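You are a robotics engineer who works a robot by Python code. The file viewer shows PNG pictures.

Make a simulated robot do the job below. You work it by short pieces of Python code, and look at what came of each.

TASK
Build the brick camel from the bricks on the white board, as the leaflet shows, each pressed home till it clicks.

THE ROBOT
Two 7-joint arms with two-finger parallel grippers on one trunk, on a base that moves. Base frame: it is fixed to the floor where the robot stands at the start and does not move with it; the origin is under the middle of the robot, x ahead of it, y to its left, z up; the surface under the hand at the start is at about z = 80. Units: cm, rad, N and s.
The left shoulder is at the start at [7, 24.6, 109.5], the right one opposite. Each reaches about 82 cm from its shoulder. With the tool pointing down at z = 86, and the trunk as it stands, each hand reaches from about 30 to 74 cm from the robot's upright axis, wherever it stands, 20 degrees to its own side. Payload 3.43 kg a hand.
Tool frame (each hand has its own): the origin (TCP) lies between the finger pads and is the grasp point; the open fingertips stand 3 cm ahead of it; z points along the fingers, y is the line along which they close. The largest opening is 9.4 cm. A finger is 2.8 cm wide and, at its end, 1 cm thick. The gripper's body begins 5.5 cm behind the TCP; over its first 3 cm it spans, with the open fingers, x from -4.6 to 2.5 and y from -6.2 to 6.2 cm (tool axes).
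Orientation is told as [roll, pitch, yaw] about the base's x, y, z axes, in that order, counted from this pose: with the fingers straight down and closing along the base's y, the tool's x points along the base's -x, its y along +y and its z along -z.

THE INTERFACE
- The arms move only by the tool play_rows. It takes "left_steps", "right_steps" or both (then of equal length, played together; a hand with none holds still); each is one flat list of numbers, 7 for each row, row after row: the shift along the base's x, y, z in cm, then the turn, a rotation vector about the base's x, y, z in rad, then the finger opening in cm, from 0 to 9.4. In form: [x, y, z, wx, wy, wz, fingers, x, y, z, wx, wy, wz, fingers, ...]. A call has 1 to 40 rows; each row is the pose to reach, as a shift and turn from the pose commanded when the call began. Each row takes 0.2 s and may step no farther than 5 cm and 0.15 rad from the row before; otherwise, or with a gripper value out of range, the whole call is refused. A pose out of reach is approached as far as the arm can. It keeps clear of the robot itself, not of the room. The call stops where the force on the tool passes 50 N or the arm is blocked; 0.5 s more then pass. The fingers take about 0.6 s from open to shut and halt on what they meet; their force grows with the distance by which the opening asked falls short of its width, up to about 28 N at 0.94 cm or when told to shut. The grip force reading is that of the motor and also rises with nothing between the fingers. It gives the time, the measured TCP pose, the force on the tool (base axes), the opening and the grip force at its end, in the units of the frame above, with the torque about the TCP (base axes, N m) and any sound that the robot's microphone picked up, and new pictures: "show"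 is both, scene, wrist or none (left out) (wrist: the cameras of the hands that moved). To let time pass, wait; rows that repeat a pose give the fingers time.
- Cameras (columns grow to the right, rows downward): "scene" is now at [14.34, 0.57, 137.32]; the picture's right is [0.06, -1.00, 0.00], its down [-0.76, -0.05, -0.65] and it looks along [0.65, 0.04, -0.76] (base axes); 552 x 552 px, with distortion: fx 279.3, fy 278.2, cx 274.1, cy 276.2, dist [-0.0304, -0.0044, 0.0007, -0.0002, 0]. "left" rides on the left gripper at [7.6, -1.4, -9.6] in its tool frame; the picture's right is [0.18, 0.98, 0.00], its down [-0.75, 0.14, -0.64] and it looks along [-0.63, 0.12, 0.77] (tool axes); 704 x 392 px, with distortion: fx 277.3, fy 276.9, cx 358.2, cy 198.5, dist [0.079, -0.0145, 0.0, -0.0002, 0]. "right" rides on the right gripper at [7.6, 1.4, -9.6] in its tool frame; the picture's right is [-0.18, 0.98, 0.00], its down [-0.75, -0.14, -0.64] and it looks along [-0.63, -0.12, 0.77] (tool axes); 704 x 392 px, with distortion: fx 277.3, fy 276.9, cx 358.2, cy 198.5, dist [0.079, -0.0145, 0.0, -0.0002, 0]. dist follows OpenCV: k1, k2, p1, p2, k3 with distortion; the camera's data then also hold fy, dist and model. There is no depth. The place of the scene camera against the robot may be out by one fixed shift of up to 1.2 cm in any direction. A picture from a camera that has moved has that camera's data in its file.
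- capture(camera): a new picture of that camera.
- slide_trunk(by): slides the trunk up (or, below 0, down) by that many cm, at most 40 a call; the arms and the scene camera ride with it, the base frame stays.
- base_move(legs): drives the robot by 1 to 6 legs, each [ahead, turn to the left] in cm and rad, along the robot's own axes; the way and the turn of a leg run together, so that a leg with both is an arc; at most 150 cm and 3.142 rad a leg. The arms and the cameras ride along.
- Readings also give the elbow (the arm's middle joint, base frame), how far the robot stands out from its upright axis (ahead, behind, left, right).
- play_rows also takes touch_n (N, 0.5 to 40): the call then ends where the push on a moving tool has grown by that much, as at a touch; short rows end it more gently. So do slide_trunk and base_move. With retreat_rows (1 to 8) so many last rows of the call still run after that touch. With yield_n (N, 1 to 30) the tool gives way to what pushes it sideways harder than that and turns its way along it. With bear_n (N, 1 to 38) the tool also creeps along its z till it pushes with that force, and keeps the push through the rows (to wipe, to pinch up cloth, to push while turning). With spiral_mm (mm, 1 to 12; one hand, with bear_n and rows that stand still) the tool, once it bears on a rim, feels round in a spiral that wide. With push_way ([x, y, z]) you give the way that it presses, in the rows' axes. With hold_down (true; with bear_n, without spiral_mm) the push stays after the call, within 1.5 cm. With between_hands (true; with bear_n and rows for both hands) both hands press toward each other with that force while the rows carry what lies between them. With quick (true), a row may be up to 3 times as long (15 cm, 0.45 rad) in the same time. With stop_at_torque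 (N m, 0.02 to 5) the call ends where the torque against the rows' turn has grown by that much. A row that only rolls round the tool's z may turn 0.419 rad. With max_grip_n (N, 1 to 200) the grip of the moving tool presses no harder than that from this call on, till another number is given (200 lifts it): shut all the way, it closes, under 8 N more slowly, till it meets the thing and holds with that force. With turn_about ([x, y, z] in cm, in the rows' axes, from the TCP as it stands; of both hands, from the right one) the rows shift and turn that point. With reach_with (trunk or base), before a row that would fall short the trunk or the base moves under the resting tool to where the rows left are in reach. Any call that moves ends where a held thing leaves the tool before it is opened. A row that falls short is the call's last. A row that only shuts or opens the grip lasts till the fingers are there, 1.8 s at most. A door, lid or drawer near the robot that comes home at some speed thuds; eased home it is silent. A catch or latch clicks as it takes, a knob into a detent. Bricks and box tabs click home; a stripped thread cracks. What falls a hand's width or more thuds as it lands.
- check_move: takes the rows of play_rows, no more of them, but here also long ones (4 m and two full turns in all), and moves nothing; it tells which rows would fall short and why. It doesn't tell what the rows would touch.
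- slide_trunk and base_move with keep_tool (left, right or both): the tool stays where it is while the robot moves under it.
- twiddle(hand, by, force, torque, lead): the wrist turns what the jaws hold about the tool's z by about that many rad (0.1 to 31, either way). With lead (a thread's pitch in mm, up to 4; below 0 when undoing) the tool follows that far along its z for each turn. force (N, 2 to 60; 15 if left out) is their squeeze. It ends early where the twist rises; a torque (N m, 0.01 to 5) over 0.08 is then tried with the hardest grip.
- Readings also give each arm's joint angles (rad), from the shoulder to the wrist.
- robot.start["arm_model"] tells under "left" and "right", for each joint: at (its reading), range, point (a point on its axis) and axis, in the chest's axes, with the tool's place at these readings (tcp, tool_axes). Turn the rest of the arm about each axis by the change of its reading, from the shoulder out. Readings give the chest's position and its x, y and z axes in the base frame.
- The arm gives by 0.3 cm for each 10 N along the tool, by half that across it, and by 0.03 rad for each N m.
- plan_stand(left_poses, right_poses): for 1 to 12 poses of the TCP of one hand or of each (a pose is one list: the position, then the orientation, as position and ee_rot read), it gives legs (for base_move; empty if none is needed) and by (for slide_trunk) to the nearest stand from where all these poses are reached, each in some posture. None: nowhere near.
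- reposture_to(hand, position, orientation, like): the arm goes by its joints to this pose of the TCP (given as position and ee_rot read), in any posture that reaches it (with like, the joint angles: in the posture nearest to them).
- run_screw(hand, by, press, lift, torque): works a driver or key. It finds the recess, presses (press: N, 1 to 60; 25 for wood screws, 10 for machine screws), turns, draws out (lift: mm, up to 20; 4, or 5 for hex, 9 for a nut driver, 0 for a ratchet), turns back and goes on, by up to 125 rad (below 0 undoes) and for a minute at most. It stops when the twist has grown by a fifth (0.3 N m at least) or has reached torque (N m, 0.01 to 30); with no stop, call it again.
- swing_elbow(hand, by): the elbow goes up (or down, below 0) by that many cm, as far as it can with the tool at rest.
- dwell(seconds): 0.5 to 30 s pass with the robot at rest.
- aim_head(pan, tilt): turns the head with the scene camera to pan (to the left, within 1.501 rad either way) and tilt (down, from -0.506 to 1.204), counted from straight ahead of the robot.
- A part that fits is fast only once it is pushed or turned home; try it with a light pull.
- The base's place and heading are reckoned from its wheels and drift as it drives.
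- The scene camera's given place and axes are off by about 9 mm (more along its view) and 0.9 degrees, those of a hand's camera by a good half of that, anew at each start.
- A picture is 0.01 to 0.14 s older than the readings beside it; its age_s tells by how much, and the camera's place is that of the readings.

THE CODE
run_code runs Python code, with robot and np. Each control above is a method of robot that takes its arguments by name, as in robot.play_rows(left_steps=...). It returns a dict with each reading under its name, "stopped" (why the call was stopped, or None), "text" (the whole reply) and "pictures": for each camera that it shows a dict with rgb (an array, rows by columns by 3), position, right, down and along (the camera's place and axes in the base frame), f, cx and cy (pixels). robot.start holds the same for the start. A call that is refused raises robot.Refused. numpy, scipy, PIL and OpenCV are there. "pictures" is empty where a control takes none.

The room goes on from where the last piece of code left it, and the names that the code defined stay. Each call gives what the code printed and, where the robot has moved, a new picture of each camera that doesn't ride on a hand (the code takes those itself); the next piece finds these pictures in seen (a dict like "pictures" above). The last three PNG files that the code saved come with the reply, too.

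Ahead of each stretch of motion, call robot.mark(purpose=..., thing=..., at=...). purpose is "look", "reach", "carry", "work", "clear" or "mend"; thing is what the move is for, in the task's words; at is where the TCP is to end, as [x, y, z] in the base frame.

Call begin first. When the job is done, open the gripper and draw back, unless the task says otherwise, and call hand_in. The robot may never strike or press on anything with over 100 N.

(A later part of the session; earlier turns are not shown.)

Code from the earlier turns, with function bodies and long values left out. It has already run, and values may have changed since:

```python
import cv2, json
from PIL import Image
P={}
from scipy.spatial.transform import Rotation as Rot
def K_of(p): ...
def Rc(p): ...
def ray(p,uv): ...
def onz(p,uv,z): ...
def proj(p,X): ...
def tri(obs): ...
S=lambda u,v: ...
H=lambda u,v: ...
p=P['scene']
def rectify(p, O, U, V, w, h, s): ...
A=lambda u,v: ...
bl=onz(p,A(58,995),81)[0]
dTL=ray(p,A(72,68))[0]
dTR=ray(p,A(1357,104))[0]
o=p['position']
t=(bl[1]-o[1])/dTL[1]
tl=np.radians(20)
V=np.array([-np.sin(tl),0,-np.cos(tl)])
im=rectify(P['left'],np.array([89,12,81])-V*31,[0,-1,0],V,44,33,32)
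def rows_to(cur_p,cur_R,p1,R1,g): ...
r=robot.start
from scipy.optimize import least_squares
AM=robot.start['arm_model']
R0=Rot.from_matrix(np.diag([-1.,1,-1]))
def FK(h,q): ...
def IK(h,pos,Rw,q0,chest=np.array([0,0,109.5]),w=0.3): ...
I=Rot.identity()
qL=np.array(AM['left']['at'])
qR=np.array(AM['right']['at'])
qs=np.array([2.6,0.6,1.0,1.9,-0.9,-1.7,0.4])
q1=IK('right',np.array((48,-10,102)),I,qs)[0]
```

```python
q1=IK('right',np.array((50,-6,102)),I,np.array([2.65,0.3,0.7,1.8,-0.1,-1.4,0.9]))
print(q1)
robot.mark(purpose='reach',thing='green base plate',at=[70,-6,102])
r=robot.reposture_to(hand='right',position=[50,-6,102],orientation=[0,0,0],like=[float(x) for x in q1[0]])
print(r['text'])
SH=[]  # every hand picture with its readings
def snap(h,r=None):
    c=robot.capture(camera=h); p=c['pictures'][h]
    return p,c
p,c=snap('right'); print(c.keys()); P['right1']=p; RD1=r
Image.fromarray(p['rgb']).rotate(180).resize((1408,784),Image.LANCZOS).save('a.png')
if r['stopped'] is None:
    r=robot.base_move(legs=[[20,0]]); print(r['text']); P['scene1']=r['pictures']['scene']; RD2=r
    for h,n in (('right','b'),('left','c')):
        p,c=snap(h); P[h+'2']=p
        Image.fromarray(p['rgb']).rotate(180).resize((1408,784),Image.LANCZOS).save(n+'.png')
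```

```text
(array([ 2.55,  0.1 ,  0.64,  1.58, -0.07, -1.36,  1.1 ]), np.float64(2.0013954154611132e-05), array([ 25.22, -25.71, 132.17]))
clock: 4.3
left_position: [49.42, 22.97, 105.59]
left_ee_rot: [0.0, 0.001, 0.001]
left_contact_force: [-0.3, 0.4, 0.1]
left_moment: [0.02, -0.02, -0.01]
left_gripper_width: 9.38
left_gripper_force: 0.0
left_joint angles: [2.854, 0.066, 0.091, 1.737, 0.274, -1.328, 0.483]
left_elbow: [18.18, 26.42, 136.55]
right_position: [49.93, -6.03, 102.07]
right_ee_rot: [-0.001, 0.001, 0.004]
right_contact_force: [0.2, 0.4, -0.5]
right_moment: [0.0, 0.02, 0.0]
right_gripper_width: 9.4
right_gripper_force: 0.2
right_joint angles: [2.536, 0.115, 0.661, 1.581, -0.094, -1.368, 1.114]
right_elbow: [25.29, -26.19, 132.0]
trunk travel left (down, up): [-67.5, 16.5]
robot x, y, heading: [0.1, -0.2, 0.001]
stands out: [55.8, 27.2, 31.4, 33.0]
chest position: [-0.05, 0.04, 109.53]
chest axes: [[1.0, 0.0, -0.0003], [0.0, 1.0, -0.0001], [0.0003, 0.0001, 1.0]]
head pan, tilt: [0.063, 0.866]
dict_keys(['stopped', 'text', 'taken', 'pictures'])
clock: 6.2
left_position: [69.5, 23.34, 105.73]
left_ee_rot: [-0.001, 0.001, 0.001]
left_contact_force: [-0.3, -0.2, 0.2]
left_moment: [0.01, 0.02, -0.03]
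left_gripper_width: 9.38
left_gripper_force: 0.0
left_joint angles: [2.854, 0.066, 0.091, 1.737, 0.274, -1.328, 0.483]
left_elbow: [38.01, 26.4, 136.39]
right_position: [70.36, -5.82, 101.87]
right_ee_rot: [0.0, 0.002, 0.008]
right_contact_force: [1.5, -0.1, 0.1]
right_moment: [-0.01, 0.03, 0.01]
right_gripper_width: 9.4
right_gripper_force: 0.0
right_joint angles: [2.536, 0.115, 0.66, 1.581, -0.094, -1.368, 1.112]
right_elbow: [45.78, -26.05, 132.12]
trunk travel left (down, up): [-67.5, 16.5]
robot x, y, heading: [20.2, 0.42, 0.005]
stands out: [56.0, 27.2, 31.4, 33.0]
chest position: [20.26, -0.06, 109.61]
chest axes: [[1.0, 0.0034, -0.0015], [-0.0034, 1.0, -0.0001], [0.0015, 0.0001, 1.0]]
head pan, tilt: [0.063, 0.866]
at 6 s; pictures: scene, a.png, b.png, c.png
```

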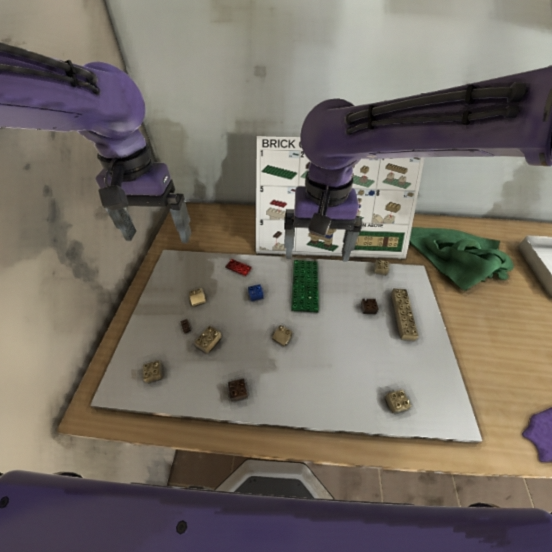

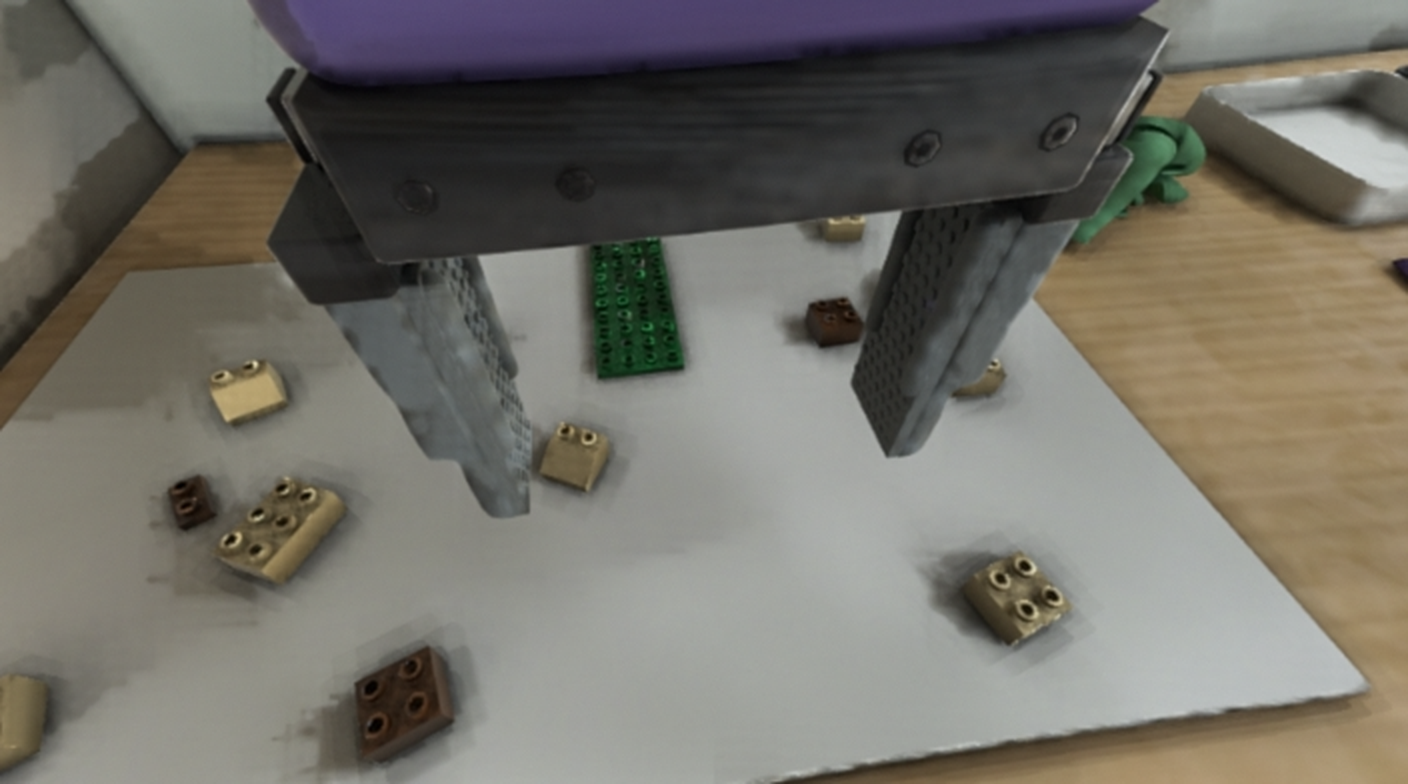

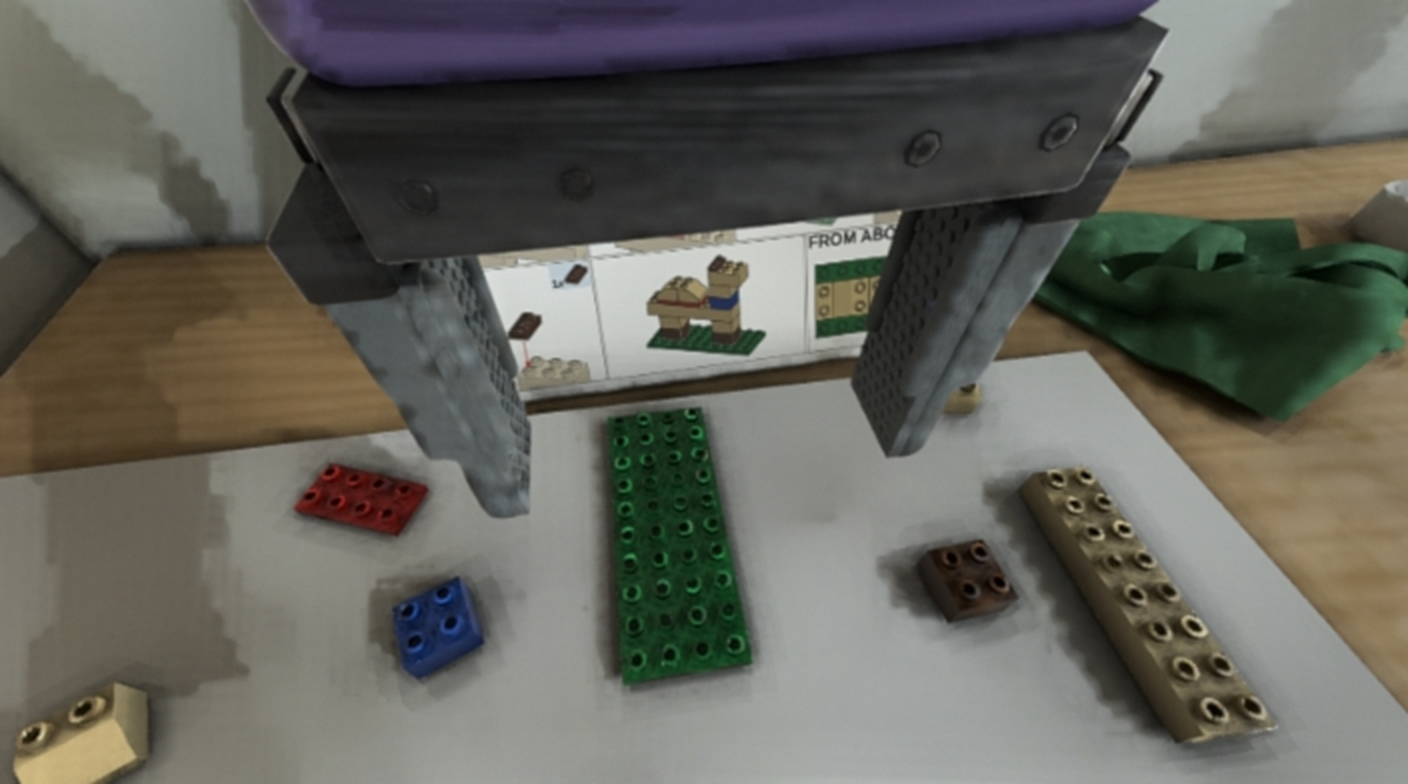

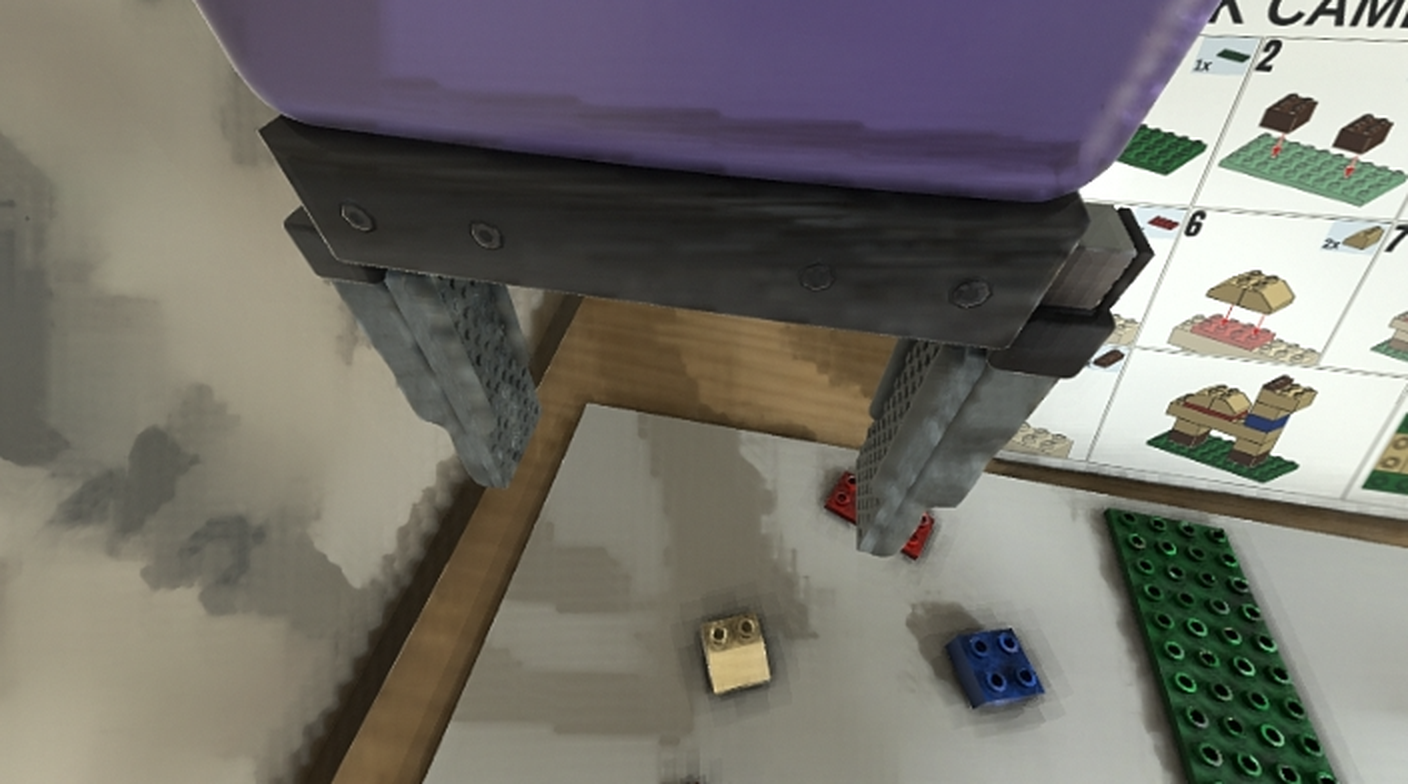

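```python
def view(p,box,s,name,rot=True,pts=None,lines=None,gain=1.0):
    # box in the upright (rotated) picture's pixels
    im=p['rgb']; Hh,W=im.shape[:2]
    if rot: im=im[::-1,::-1]
    x0,y0,x1,y1=[int(v) for v in box]; x0=max(x0,0);y0=max(y0,0);x1=min(x1,W);y1=min(y1,Hh)
    c=np.ascontiguousarray(im[y0:y1,x0:x1])
    if gain!=1: c=(255*(c/255.)**(1/gain)).astype(np.uint8)
    c=cv2.resize(c,None,fx=s,fy=s,interpolation=cv2.INTER_CUBIC)
    def T(uv):
        uv=np.array(uv,float).reshape(-1,2)
        if rot: uv=np.array([W-1,Hh-1])-uv
        return (uv-[x0,y0]+.5)*s-.5
    if pts is not None:
        for q in T(pts): cv2.circle(c,(int(round(q[0]*16)),int(round(q[1]*16))),18,(255,0,255),-1,cv2.LINE_AA,4)
    if name: Image.fromarray(c).save(name)
    return c
view(P['left2'],(540,0,704,260),5,'a.png')
view(P['right2'],(230,100,460,200),7,'b.png')
view(P['scene1'],(340,140,430,260),9,'c.png',rot=False)
print(c['text'],c['taken'])
```

```text
taken
at 6 s; pictures: a.png, b.png, c.png
```

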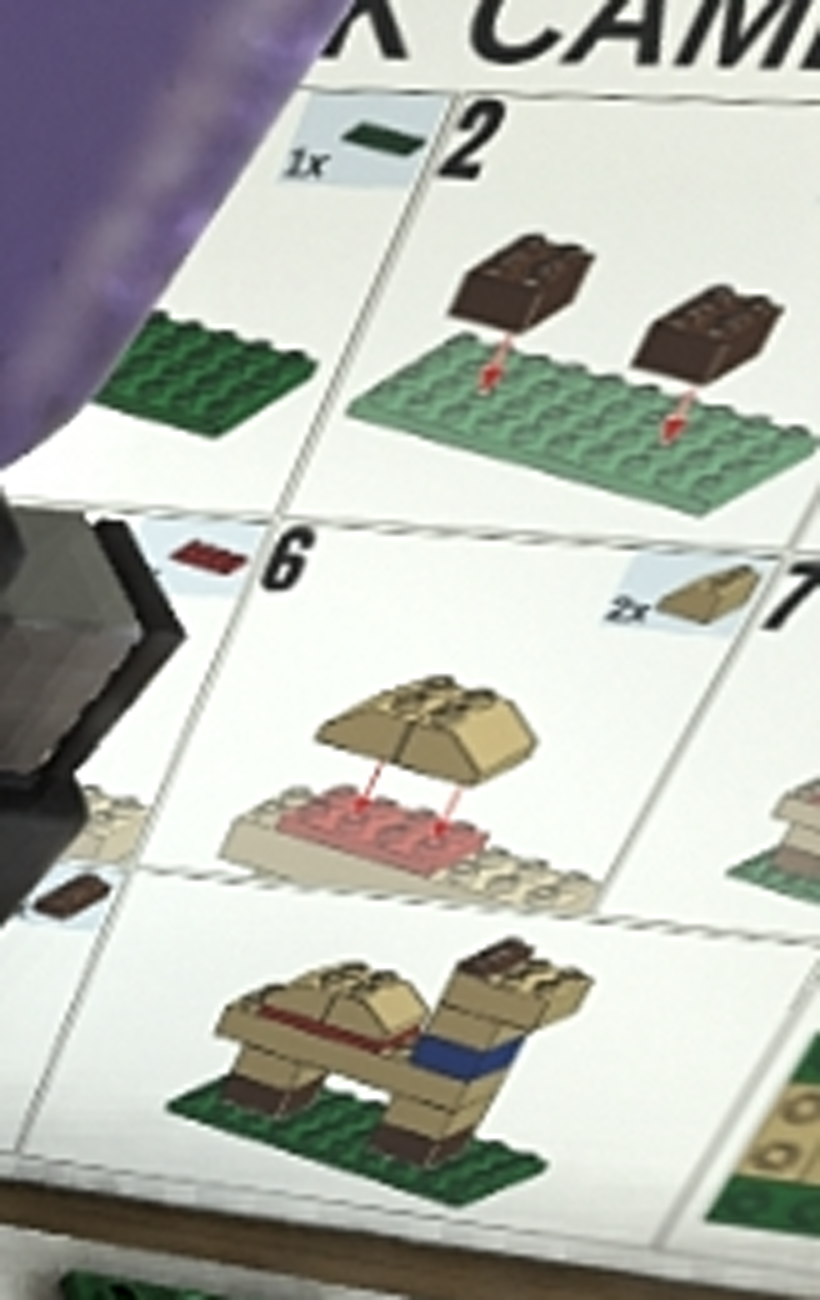

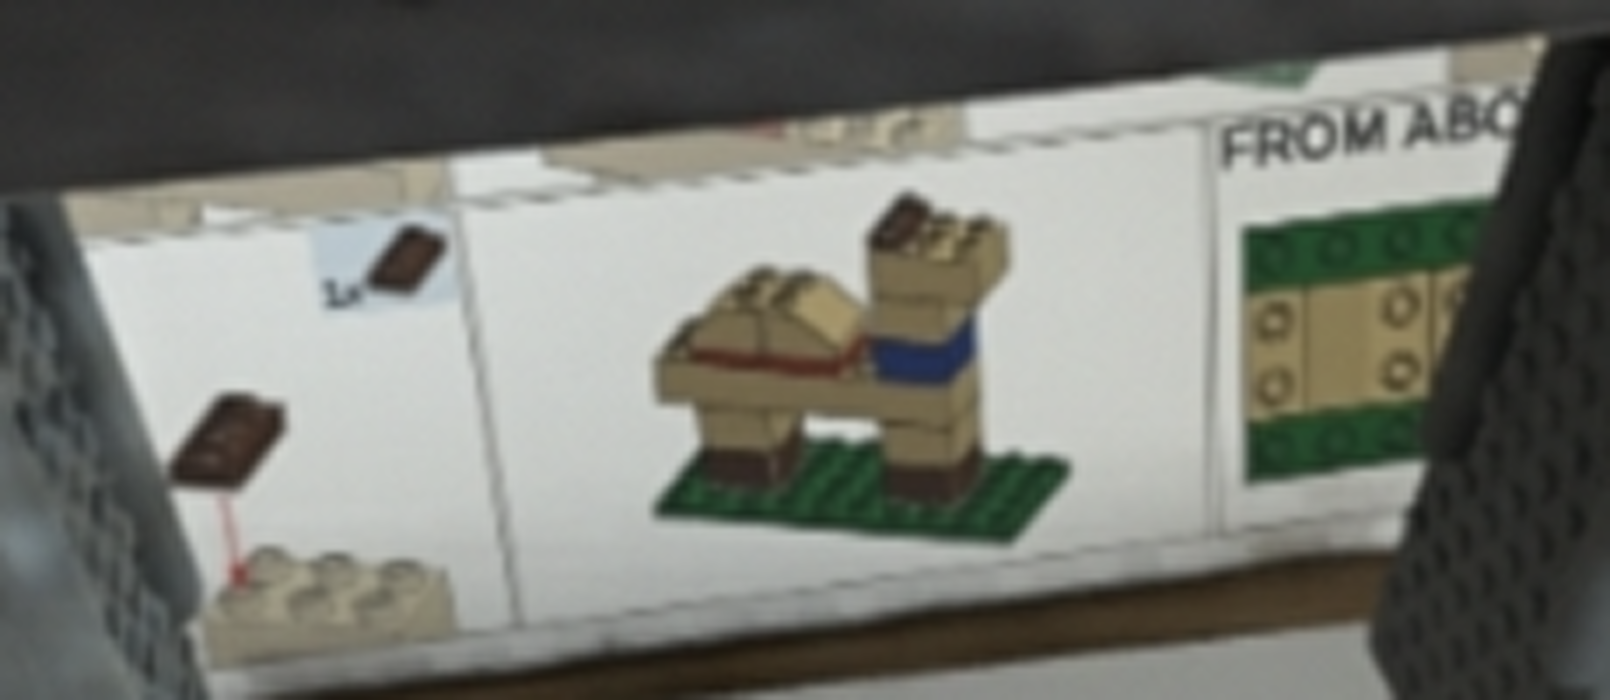

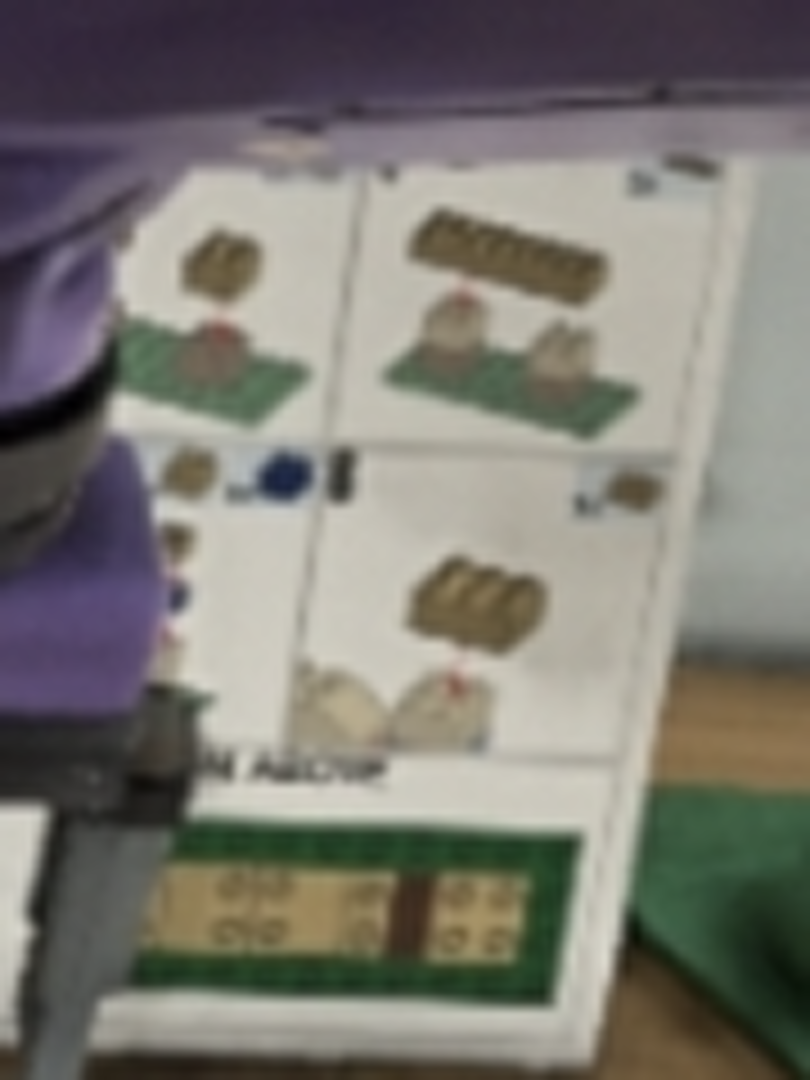

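```python
view(P['right2'],(290,190,390,350),7,'a.png',gain=1.4)
view(P['right2'],(450,220,650,380),7,'b.png',gain=1.2)
view(P['left2'],(330,240,704,392),4,'c.png',gain=1.2)
for k in ('right2','left2'): print({a:b for a,b in P[k].items() if a!='rgb'})
```

```text
{'position': array([ 62.59,  -4.49, 111.53]), 'right': array([0.18, 0.98, 0.  ]), 'down': array([ 0.76, -0.14,  0.64]), 'along': array([ 0.63, -0.11, -0.77]), 'f': 277.3, 'cx': 358.2, 'cy': 198.5, 'fy': 276.9, 'dist': array([ 0.08, -0.01,  0.  , -0.  ,  0.  ]), 'model': 'radial', 'age_s': 0.031}
{'position': array([ 62.09,  21.9 , 115.2 ]), 'right': array([-0.19,  0.98,  0.  ]), 'down': array([0.76, 0.14, 0.64]), 'along': array([ 0.63,  0.12, -0.77]), 'f': 277.3, 'cx': 358.2, 'cy': 198.5, 'fy': 276.9, 'dist': array([ 0.08, -0.01,  0.  , -0.  ,  0.  ]), 'model': 'radial', 'age_s': 0.044}
at 6 s; pictures: a.png, b.png, c.png
```

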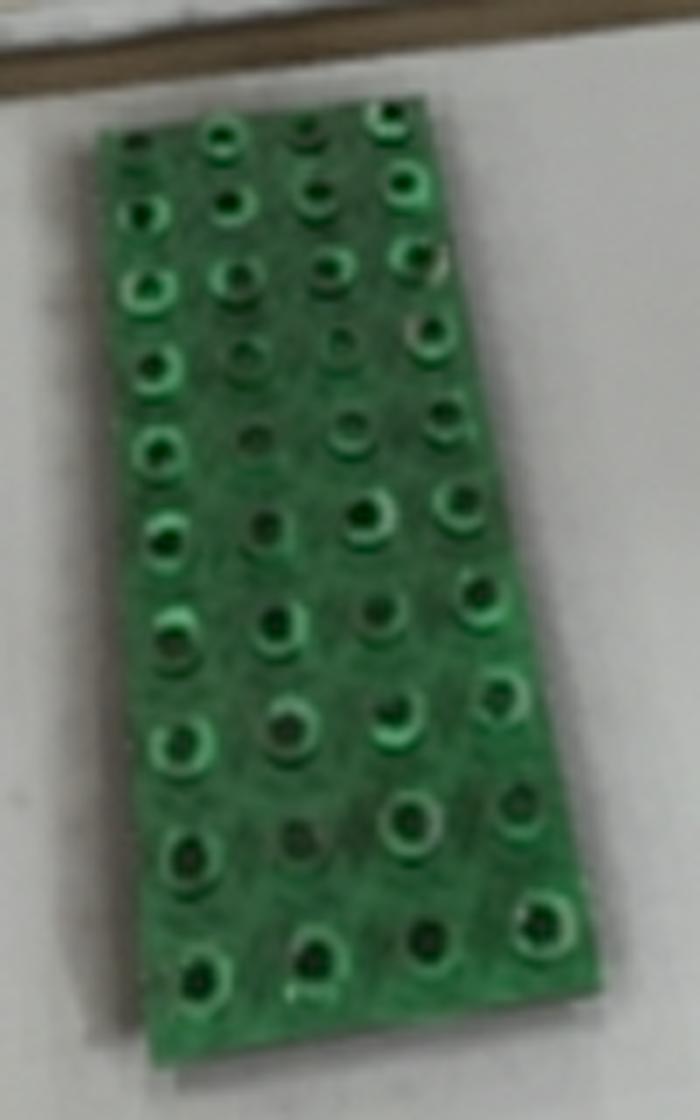

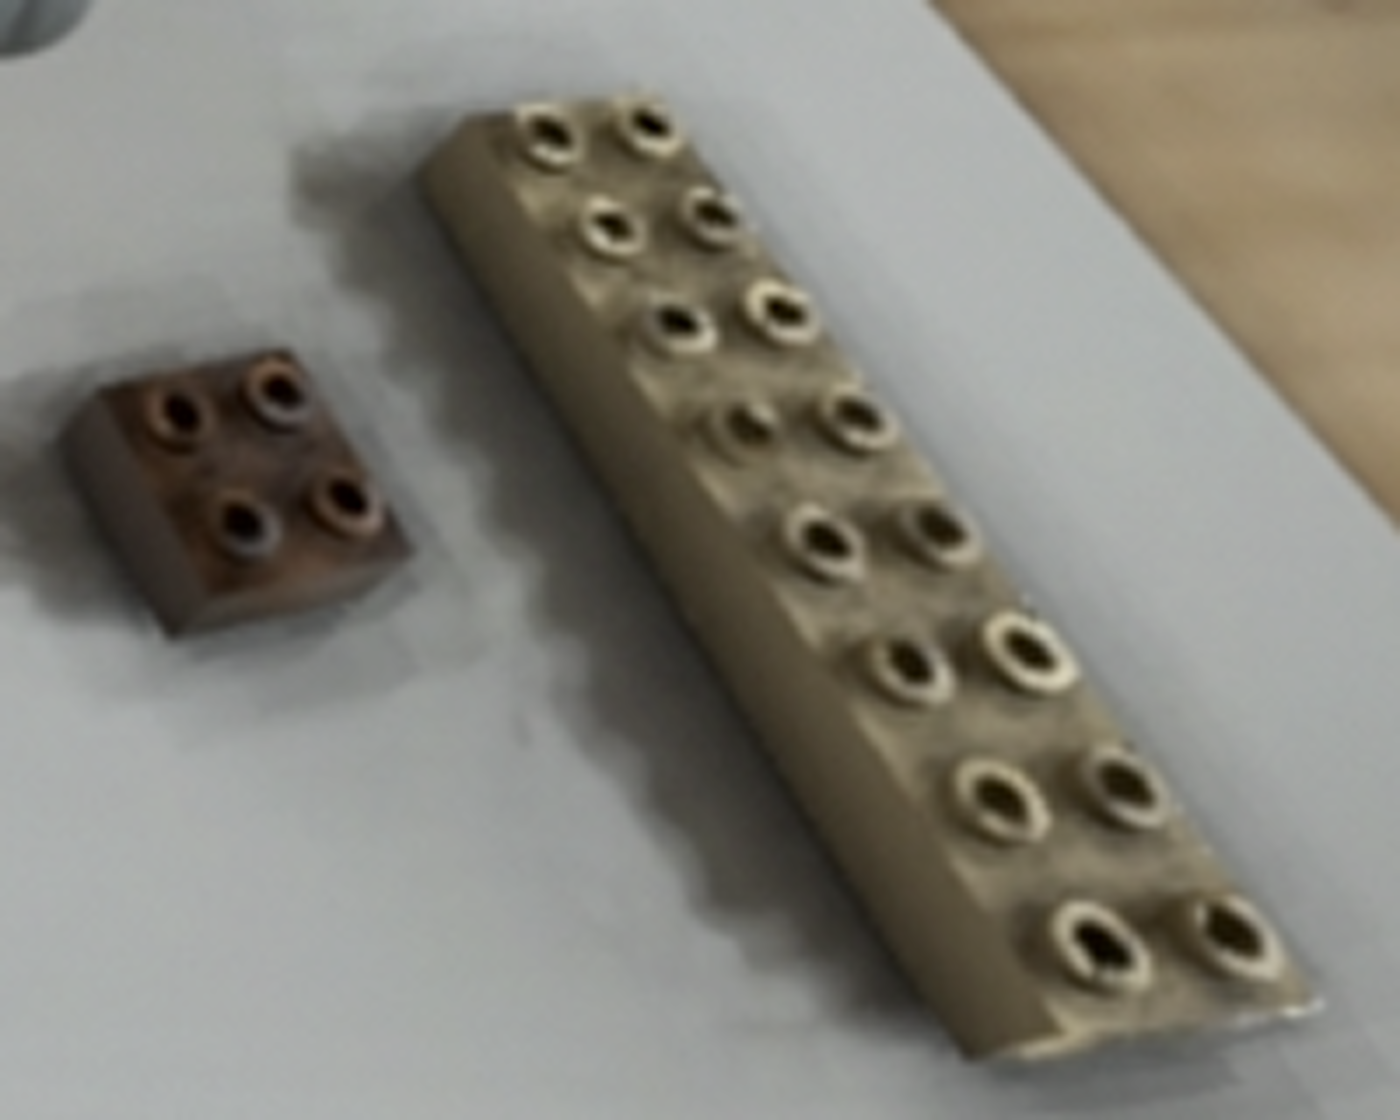

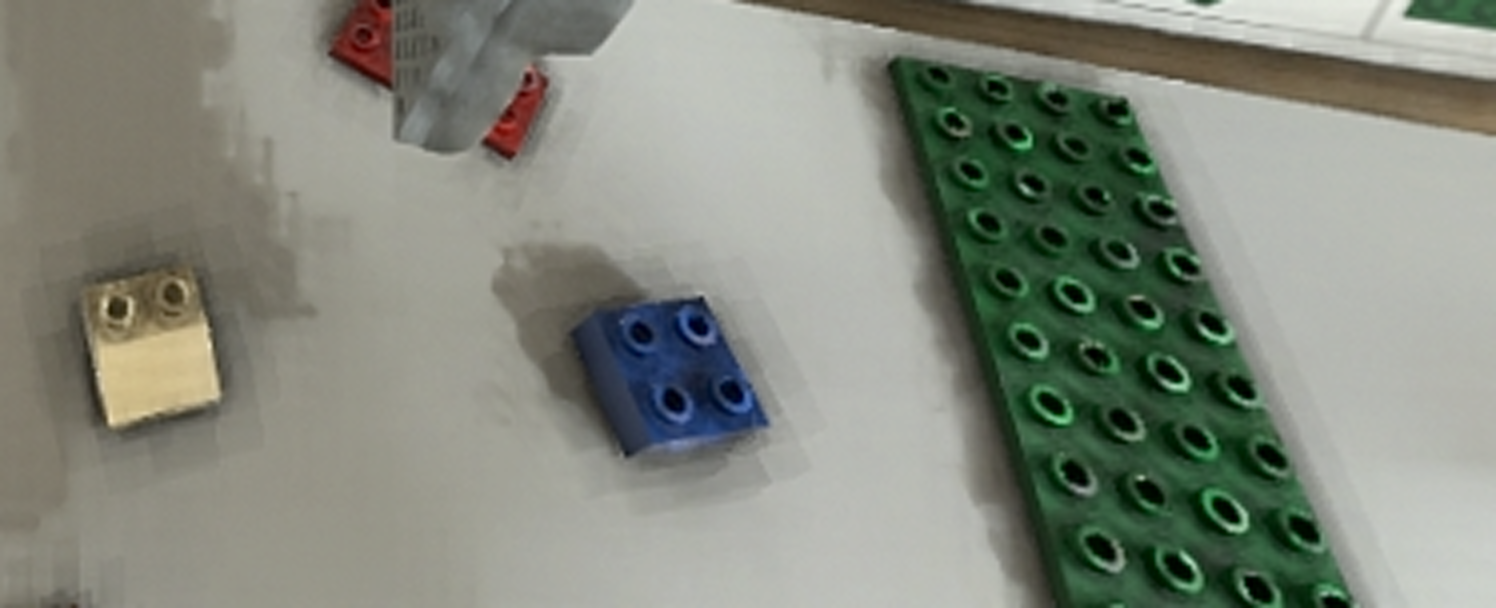

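```python
from scipy.ndimage import map_coordinates, gaussian_filter
PIT=1.6; HB=1.92; HP=0.64; HS=0.36
def grid(nx,ny): return np.array([[(i-(nx-1)/2)*PIT,(j-(ny-1)/2)*PIT] for i in range(nx) for j in range(ny)])
# name: (nx, ny, height, studs)
slope_st=np.array([[.8,-.8],[.8,.8]])
DEF=dict(green=(10,4,HP,grid(10,4)),red=(4,2,HP,grid(4,2)),ear=(1,2,HP,grid(1,2)),long=(8,2,HB,grid(8,2)),head=(3,2,HB,grid(3,2)),
  slope1=(2,2,HB,slope_st),slope2=(2,2,HB,slope_st),**{n:(2,2,HB,grid(2,2)) for n in ['blue','brown1','brown2','tanL','tanR','tanF']})
def studs_local(n): d=DEF[n]; return np.c_[d[3],np.full(len(d[3]),d[2]+HS)]
def Rz(a): return np.array([[np.cos(a),-np.sin(a),0],[np.sin(a),np.cos(a),0],[0,0,1]])
def withpose(p,pos,R):
    q=dict(p); q['position']=np.array(pos); q['right'],q['down'],q['along']=R; return q
def corr(p,d):
    R=Rc(p); return withpose(p,np.array(p['position'])+R.T@d[:3],Rot.from_rotvec(d[3:6]).as_matrix().T@R)
def lum(p):
    if '_l' not in p: p['_l']=p['rgb'].astype(float)@np.array([.33,.42,.25])
    return p['_l']
RH=0.27
def find_stud(p,X,ax=np.array([1.,0,0]),ay=np.array([0,1.,0]),search=0.35):
    L=lum(p); st=0.025; n=int((search+0.6)/st); g=np.arange(-n,n+1)*st
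    a,b=np.meshgrid(g,g,indexing='ij')
    uv=proj(p,X+a.reshape(-1,1)*ax+b.reshape(-1,1)*ay)
    c=proj(p,X)[0]
    if not(4<c[0]<L.shape[1]-5 and 4<c[1]<L.shape[0]-5): return None
    if '_s' not in p:
        from scipy.ndimage import spline_filter
        p['_s']=spline_filter(L,3)
    pa=map_coordinates(p['_s'],[uv[:,1],uv[:,0]],order=3,mode='nearest',prefilter=False).reshape(a.shape)
    lg=np.log(np.maximum(pa,0)+12)
    th=np.arange(24)*np.pi/12; cs=np.c_[np.cos(th),np.sin(th)]
    m=int(search/st); gi,gj=np.meshgrid(np.arange(-m,m+1),np.arange(-m,m+1),indexing='ij')
    def ring(r,ci,cj): return map_coordinates(lg,[ci[...,None]+n+cs[:,0]*r/st,cj[...,None]+n+cs[:,1]*r/st],order=1)
    dd=ring(RH+.10,gi,gj)-ring(RH-.11,gi,gj)
    sc=np.tanh(dd/0.35).mean(-1)
    sc=gaussian_filter(sc,1)
    k=np.unravel_index(np.argmax(sc),sc.shape); c0=np.array([gi[k],gj[k]],float)*st; score=sc[k]
    rr=np.arange(0.08,0.44,0.01)
    for it in range(3):
        pr=map_coordinates(lg,[(c0[0]+cs[:,0,None]*rr)/st+n,(c0[1]+cs[:,1,None]*rr)/st+n],order=1)
        gr=np.maximum(np.gradient(pr,axis=1),0)**2*np.exp(-((rr-RH)/0.12)**2)
        w=np.sqrt(gr.sum(1)); re=(gr*rr).sum(1)/(gr.sum(1)+1e-12); w=np.minimum(w/(np.median(w)+1e-9),1)
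        A=np.c_[cs,np.ones(24)]; s=np.linalg.lstsq(A*w[:,None],re*w,rcond=None)[0]; c0=c0+np.clip(s[:2],-.06,.06)
    return proj(p,X+c0[0]*ax+c0[1]*ay)[0],score,s[2],c0
U=lambda u,v:(703-((u+.5)/2-.5),391-((v+.5)/2-.5))   # from the upright 2x picture
def pose_from(p,n,idx,uvs,zb):
    W=onz(p,uvs,zb+DEF[n][2]+HS)[:,:2]; Lc=DEF[n][3][idx]
    a=Lc-Lc.mean(0); b=W-W.mean(0)
    yaw=np.arctan2((a[:,0]*b[:,1]-a[:,1]*b[:,0]).sum(),(a*b).sum())
    return np.r_[W.mean(0)-Rz(yaw)[:2,:2]@Lc.mean(0),yaw], np.sqrt((b**2).sum()/(a**2).sum())
# hand-picked studs (upright 2x pictures); index = i*ny+j, i along x, j along y
CL={
'right2':dict(green=([0,3,36,39],[(735,643),(637,660),(691,412),(618,420)]),
  long=([0,1,14,15],[(1252,707),(1213,711),(1085,475),(1057,478)]),
  brown2=([0,1,2,3],[(999,582),(969,590),(979,552),(951,558)]),
  blue=([0,1,2,3],[(451,622),(416,641),(444,593),(408,611)]),
  red=([0,1,6,7],[(387,514),(404,489),(311,496),(332,472)][::1]),
  slope1=([0,1],[(87,709),(33,736)])),
'left2':dict(green=([39,36,11],[(1127,518),(1217,534),(1210,754)]),blue=([0,1,2,3],[(1025,677),(996,680),(1008,643),(979,646)]),slope1=([0,1],[(746,628),(718,634)])),
'right1':dict(tanR=([0,1,2,3],[(1051,595),(1026,609),(1023,565),(1000,578)]),brown1=([0,1,2,3],[(417,705),(377,725),(411,667),(372,687)]),
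  slope2=([0,1],[(589,436),(566,430)]),slope1=([0,1],[(250,366),(221,376)]),head=([0,1,4,5],[(258,550),(232,540),(308,495),(284,486)]),ear=([0,1],[(185,505),(181,486)]),
  brown2=([0,1,2,3],[(848,316),(829,318),(842,302),(823,305)]))}
for k,d in CL.items():
    for n,(idx,uv) in d.items():
        print(k,n,*pose_from(P[k],n,idx,[U(*x) for x in uv],80.5))
```

```text
right2 green [77.66 -5.87 -0.03] 1.023415192601597
right2 long [ 69.82 -28.85  -0.04] 1.029974455445317
right2 brown2 [ 71.33 -20.98   0.07] 1.0271648890388658
right2 blue [73.9   6.48  0.34] 1.018615228112055
right2 red [82.57 11.94  1.14] 1.0119634423328543
right2 slope1 [71.81 20.62  0.38] 1.0858320907723922
left2 green [76.35 -4.54  0.01] 1.1074661800919483
left2 blue [73.16  7.42  0.33] 0.9860011445793699
left2 slope1 [71.01 21.12  0.39] 0.9906071441405333
right1 tanR [ 49.96 -23.46   0.27] 1.0295547409478985
right1 brown1 [50.54  7.32  0.3 ] 1.0394738801526984
right1 slope2 [62.85 -0.99 -0.48] 0.986711402386294
right1 slope1 [72.06 20.18  0.41] 1.012942601476975
right1 head [60.98 15.22 -0.51] 1.0561787175481787
right1 ear [64.24 21.29 -1.11] 0.9730120517298381
right1 brown2 [ 71.58 -21.35  -0.02] 0.9501758510832016
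at 6 s; pictures: none, as the robot has not moved
```

```python
CL['left2']['green']=([39,36],[(1127,518),(1217,534)])
OBJ={}; OBS=[]  # OBS: (shot key, object, stud index, uv)
HAND={'right1':'right','right2':'right','left2':'left','left':'left','right':'right'}
def world_studs(n,pose,zb): return studs_local(n)@Rz(pose[2]).T+[pose[0],pose[1],zb]
def detect(p,W,thr=0.5,search=0.35,R=np.eye(3)):
    out=[]
    for i,X in enumerate(W):
        f=find_stud(p,X,R[:,0],R[:,1],search)
        if f is not None and f[1]>thr: out.append((i,)+f)
    return out
for k,d in CL.items():
    allp=[]
    for n,(idx,uv) in d.items():
        pose=pose_from(P[k],n,idx,[U(*x) for x in uv],81.1)[0]
        if k=='left2' and n=='green': pose[2]=-0.025; pose[:2]=onz(P[k],[U(*x) for x in uv],81.1+1)[:,:2].mean(0)-Rz(-0.025)[:2,:2]@[7.2,0]
        D=detect(P[k],world_studs(n,pose,81.1))
        OBJ.setdefault(n,pose)
        print(k,n,len(D),np.array([x[2] for x in D]).mean(),np.array([x[3] for x in D]).mean(),np.abs([x[4] for x in D]).max())
        for x in D: OBS.append((k,n,x[0],x[1])); allp.append(x[1])
    view(P[k],(0,100,704,392),2,k+'.png',pts=allp)
```

```text
right2 green 40 0.9367909705274226 0.24329437184941188 0.0976612168764202
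right2 long 16 0.9927031136664495 0.23025383590095694 0.07482187440441328
right2 brown2 4 0.9958381543094136 0.2349390257553252 0.0529520003489933
right2 blue 4 0.9894959041623141 0.2461046723663776 0.07171088231042758
right2 red 8 0.9557129951309136 0.2377636521601924 0.10746689395581405
right2 slope1 2 0.9923333064675313 0.24194853819573925 0.1260908909281053
left2 green 34 0.9919449144835203 0.24373864274653578 0.41332512200425997
left2 blue 4 0.995941827695794 0.24554957159612675 0.08120756152531178
left2 slope1 2 0.98346950159355 0.26062900359959335 0.06302594172000082
right1 tanR 4 0.9966203146006771 0.23367773352378385 0.03492476616599197
right1 brown1 4 0.9867076477317274 0.25265303385505716 0.06836082909362456
right1 slope2 2 0.9648684474757985 0.22602211416568024 0.0801517429528133
right1 slope1 2 0.9368753935705043 0.22438150026763254 0.11137565508804026
right1 head 6 0.9847260882800876 0.22701524811106064 0.1575367537563916
right1 ear 2 0.9766193894699281 0.22364812758564656 0.0527640251628392
right1 brown2 4 0.8477858111342095 0.22894233431357286 0.2571750823966068
at 6 s; pictures: right2.png, left2.png, right1.png
```

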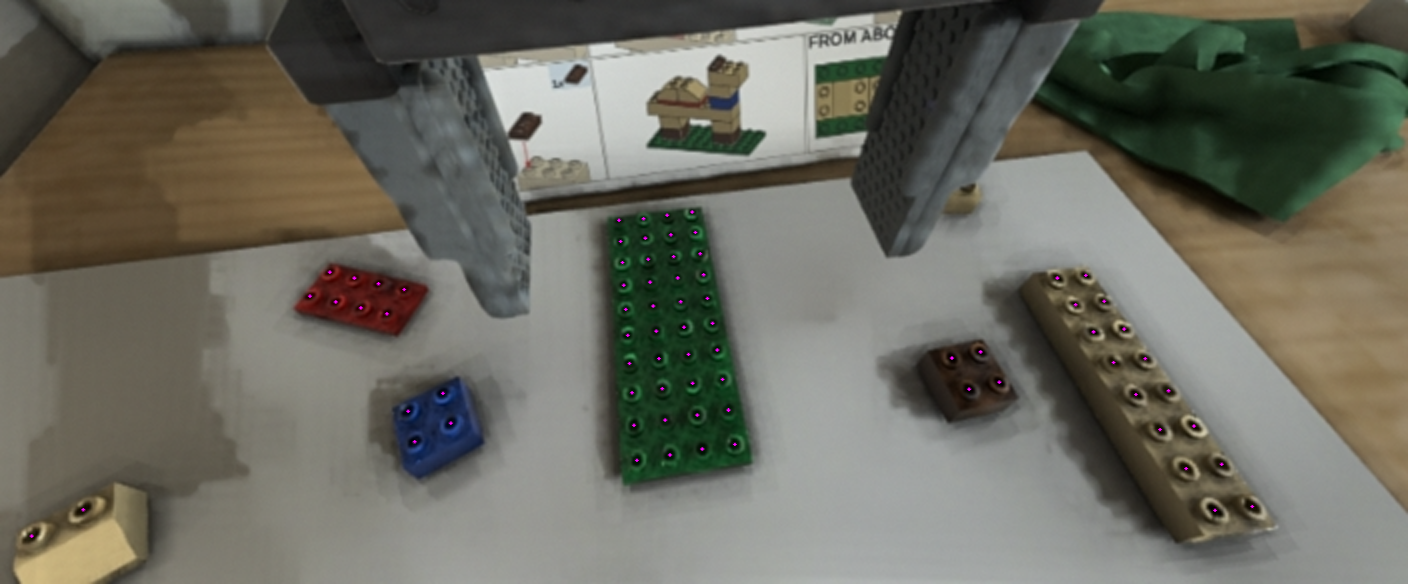

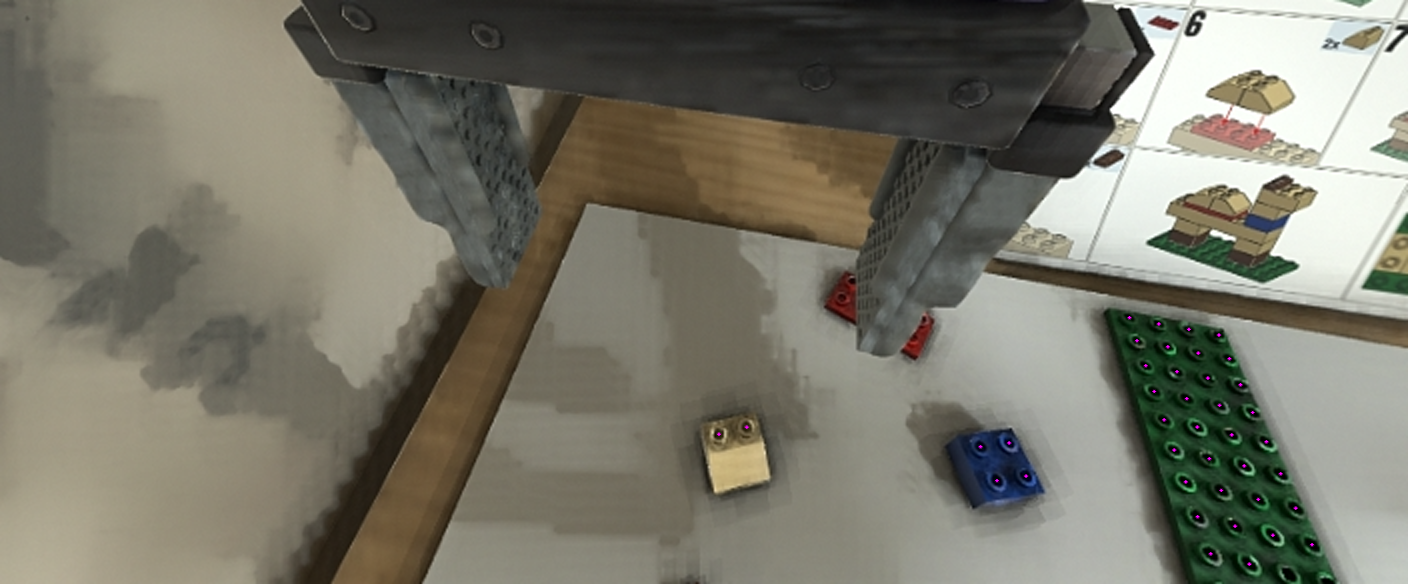

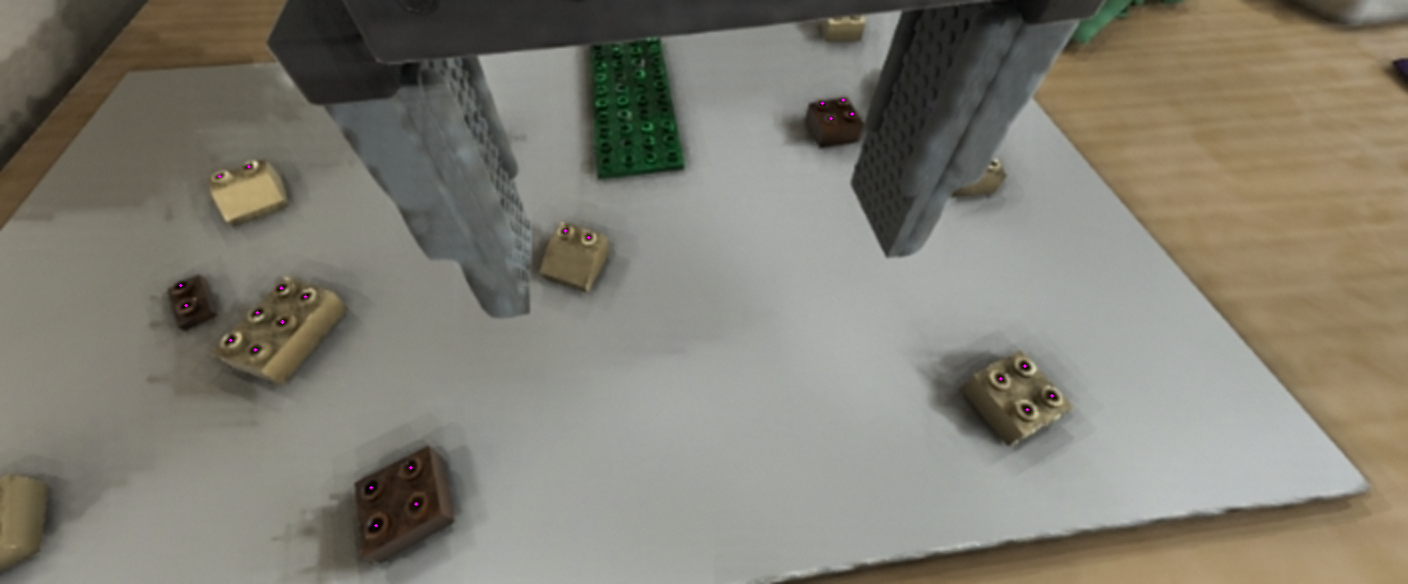

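```python
RH=0.25
U0=lambda u,v:((u+.5)/2-.5,(v+.5)/2-.5)
CL0=dict(tanL=([0,1,2,3],[(732,167),(760,162),(738,196),(766,191)]),brown1=([0,1,2,3],[(391,41),(424,37),(409,80),(441,75)]),
 head=([0,1,4],[(578,247),(600,259),(557,284)]),ear=([0,1],[(668,318),(663,299)]),slope1=([0,1],[(630,416),(652,414)]),slope2=([0,1],[(292,252),(323,268)]))
CL0['head']=([0,1,3,5],[(579,246),(604,258),(589,280),(577,297)])
CL0['ear']=([0,1],[(668,316),(661,298)])
k='left';allp=[]
for n,(idx,uv) in CL0.items():
    pose,s=pose_from(P[k],n,idx,[U0(*x) for x in uv],81.1)
    if n in OBJ: print(n,pose,OBJ[n],s)
    else: OBJ[n]=pose
    if n in('ear','head'): pose[2]=OBJ[n][2]+0.02
    D=detect(P[k],world_studs(n,pose,81.1),thr=0.8)
    print(k,n,len(D),[round(x[2],2) for x in D])
    for x in D: OBS.append((k,n,x[0],x[1])); allp.append(x[1])
view(P[k],(0,100,704,392),2,k+'.png',pts=allp)
CAL={'left':np.zeros(6),'right':np.zeros(6)}; ZB=81.1; DS={}
PRE={'right1','left','right'}
def BA(obs,verbose=True,fitH=False):
    global ZB
    keys=sorted({o[0] for o in obs}); names=sorted({o[1] for o in obs})
    groups={}
    for o in obs: groups.setdefault((o[0],o[1]),[]).append(o)
    G=[(k,n,np.array([o[2] for o in v]),np.array([o[3] for o in v])) for (k,n),v in groups.items()]
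    x0=np.r_[CAL['left'],CAL['right'],ZB,np.zeros(5),np.concatenate([OBJ[n] for n in names]),np.concatenate([DS.get(k,np.zeros(6)) for k in keys])]
    no=18+3*len(names)
    def cam(x,k):
        d=x[0:6] if HAND[k]=='left' else x[6:12]; e=x[no+6*keys.index(k):][:6]
        q=corr(P[k],d+e)
        if k in PRE: q=withpose(q,Rz(x[15])@q['position']+[x[13],x[14],0],Rc(q)@Rz(x[15]).T)
        return q
    def f(x,split=False):
        C={k:cam(x,k) for k in keys}; res=[]
        for k,n,idx,uv in G:
            W=world_studs(n.split('#')[0],x[18+3*names.index(n):][:3],x[12])[idx]
            if DEF[n.split('#')[0]][2]==HP: W=W+[0,0,x[16]]
            res.append((proj(C[k],W)-uv).ravel()/0.15)
        if split: return res
        pri=[x[0:3]/.3,x[3:6]/.006,x[6:9]/.3,x[9:12]/.006,x[13:15]/.5,[x[15]/.01],[x[16]/(0.3 if fitH else 1e-3)],[x[17]]]
        e=x[no:].reshape(-1,6)/np.array([.07]*3+[.002]*3)
        return np.concatenate(res+pri+[e.ravel()])
    s=least_squares(f,x0,loss='soft_l1',f_scale=2,x_scale='jac',max_nfev=30); x=s.x
    CAL['left']=x[0:6];CAL['right']=x[6:12];ZB=x[12]
    for i,n in enumerate(names): OBJ[n]=x[18+3*i:21+3*i]
    for i,k in enumerate(keys): DS[k]=x[no+6*i:no+6*i+6]
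    sd=np.sqrt(np.diag(np.linalg.pinv(s.jac.T@s.jac)))
    if verbose:
        for h,a in (('left',0),('right',6)): print(h,x[a:a+3],x[a+3:a+6]*1000,'sd',sd[a:a+3],sd[a+3:a+6]*1000)
        print('ZB',ZB,sd[12],'odo',x[13:16],'dH',x[16],sd[16])
        print([(k,n,round(float(np.sqrt(np.mean(r**2))*.15),2)) for (k,n,_,_),r in zip(G,f(x,True))])
        for n in names: print(n,OBJ[n][:2],round(OBJ[n][2],3))
        for k in keys: print(k,DS[k][:3],DS[k][3:]*1000)
BA(OBS,fitH=True)
```

```text
left tanL 4 [np.float64(0.91), np.float64(0.99), np.float64(0.98), np.float64(0.94)]
brown1 [49.73  8.38  0.34] [50.37  7.07  0.3 ] 0.9930538348439409
left brown1 4 [np.float64(1.0), np.float64(1.0), np.float64(1.0), np.float64(1.0)]
head [59.52 16.14 -0.47] [60.59 14.81 -0.51] 1.030838241711265
left head 5 [np.float64(0.99), np.float64(0.95), np.float64(0.95), np.float64(0.99), np.float64(0.98)]
ear [61.78 21.74  2.03] [63.8  20.78 -1.11] 0.9131854467036346
left ear 0 []
slope1 [70.05 20.91  0.31] [71.6  20.09  0.38] 1.0725382272476682
left slope1 2 [np.float64(0.99), np.float64(0.96)]
slope2 [61.25  0.77 -0.48] [62.41 -1.06 -0.48] 1.0162643727886642
left slope2 1 [np.float64(1.0)]
left [-0.1   0.13 -0.11] [-0.8  -1.74 -0.45] sd [0.24 0.23 0.23] [2.27 4.84 3.79]
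right [ 0.   -0.04  0.06] [ 0.22  1.12 -2.68] sd [0.24 0.23 0.23] [2.1  3.24 3.72]
ZB 81.07851722524316 0.2269954779140123 odo [0.08 0.   0.  ] dH -0.0585244352418006 0.028781313747171362
[('right2', 'green', 0.18), ('right2', 'long', 0.19), ('right2', 'brown2', 0.11), ('right2', 'blue', 0.13), ('right2', 'red', 0.12), ('right2', 'slope1', 0.14), ('left2', 'green', 0.16), ('left2', 'blue', 0.19), ('left2', 'slope1', 0.14), ('right1', 'tanR', 0.07), ('right1', 'brown1', 0.11), ('right1', 'slope2', 0.14), ('right1', 'slope1', 0.36), ('right1', 'head', 0.21), ('right1', 'ear', 0.11), ('right1', 'brown2', 0.2), ('left', 'tanL', 0.05), ('left', 'brown1', 0.13), ('left', 'head', 0.12), ('left', 'slope1', 0.21), ('left', 'slope2', 0.13)]
blue [73.52  6.22] 0.342
brown1 [50.43  7.27] 0.307
brown2 [ 71.19 -20.7 ] 0.058
ear [63.79 21.03] -1.076
green [77.29 -5.87] -0.029
head [60.53 15.09] -0.517
long [ 69.74 -28.41] -0.034
red [82.04 11.65] 1.144
slope1 [71.41 20.01] 0.41
slope2 [62.38 -0.75] -0.491
tanL [52.79 24.59] 0.367
tanR [ 49.98 -22.77] 0.272
left [-0.3   0.25 -0.17] [ -5.44 -12.55  -5.29]
left2 [-0.64  0.21 -0.17] [ -1.87 -10.16  -2.9 ]
right1 [ 0.09 -0.04  0.12] [ 0.3   3.9  -0.28]
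right2 [-0.03 -0.04  0.01] [ 0.15 -0.08 -2.51]
at 6 s; pictures: left.png
```

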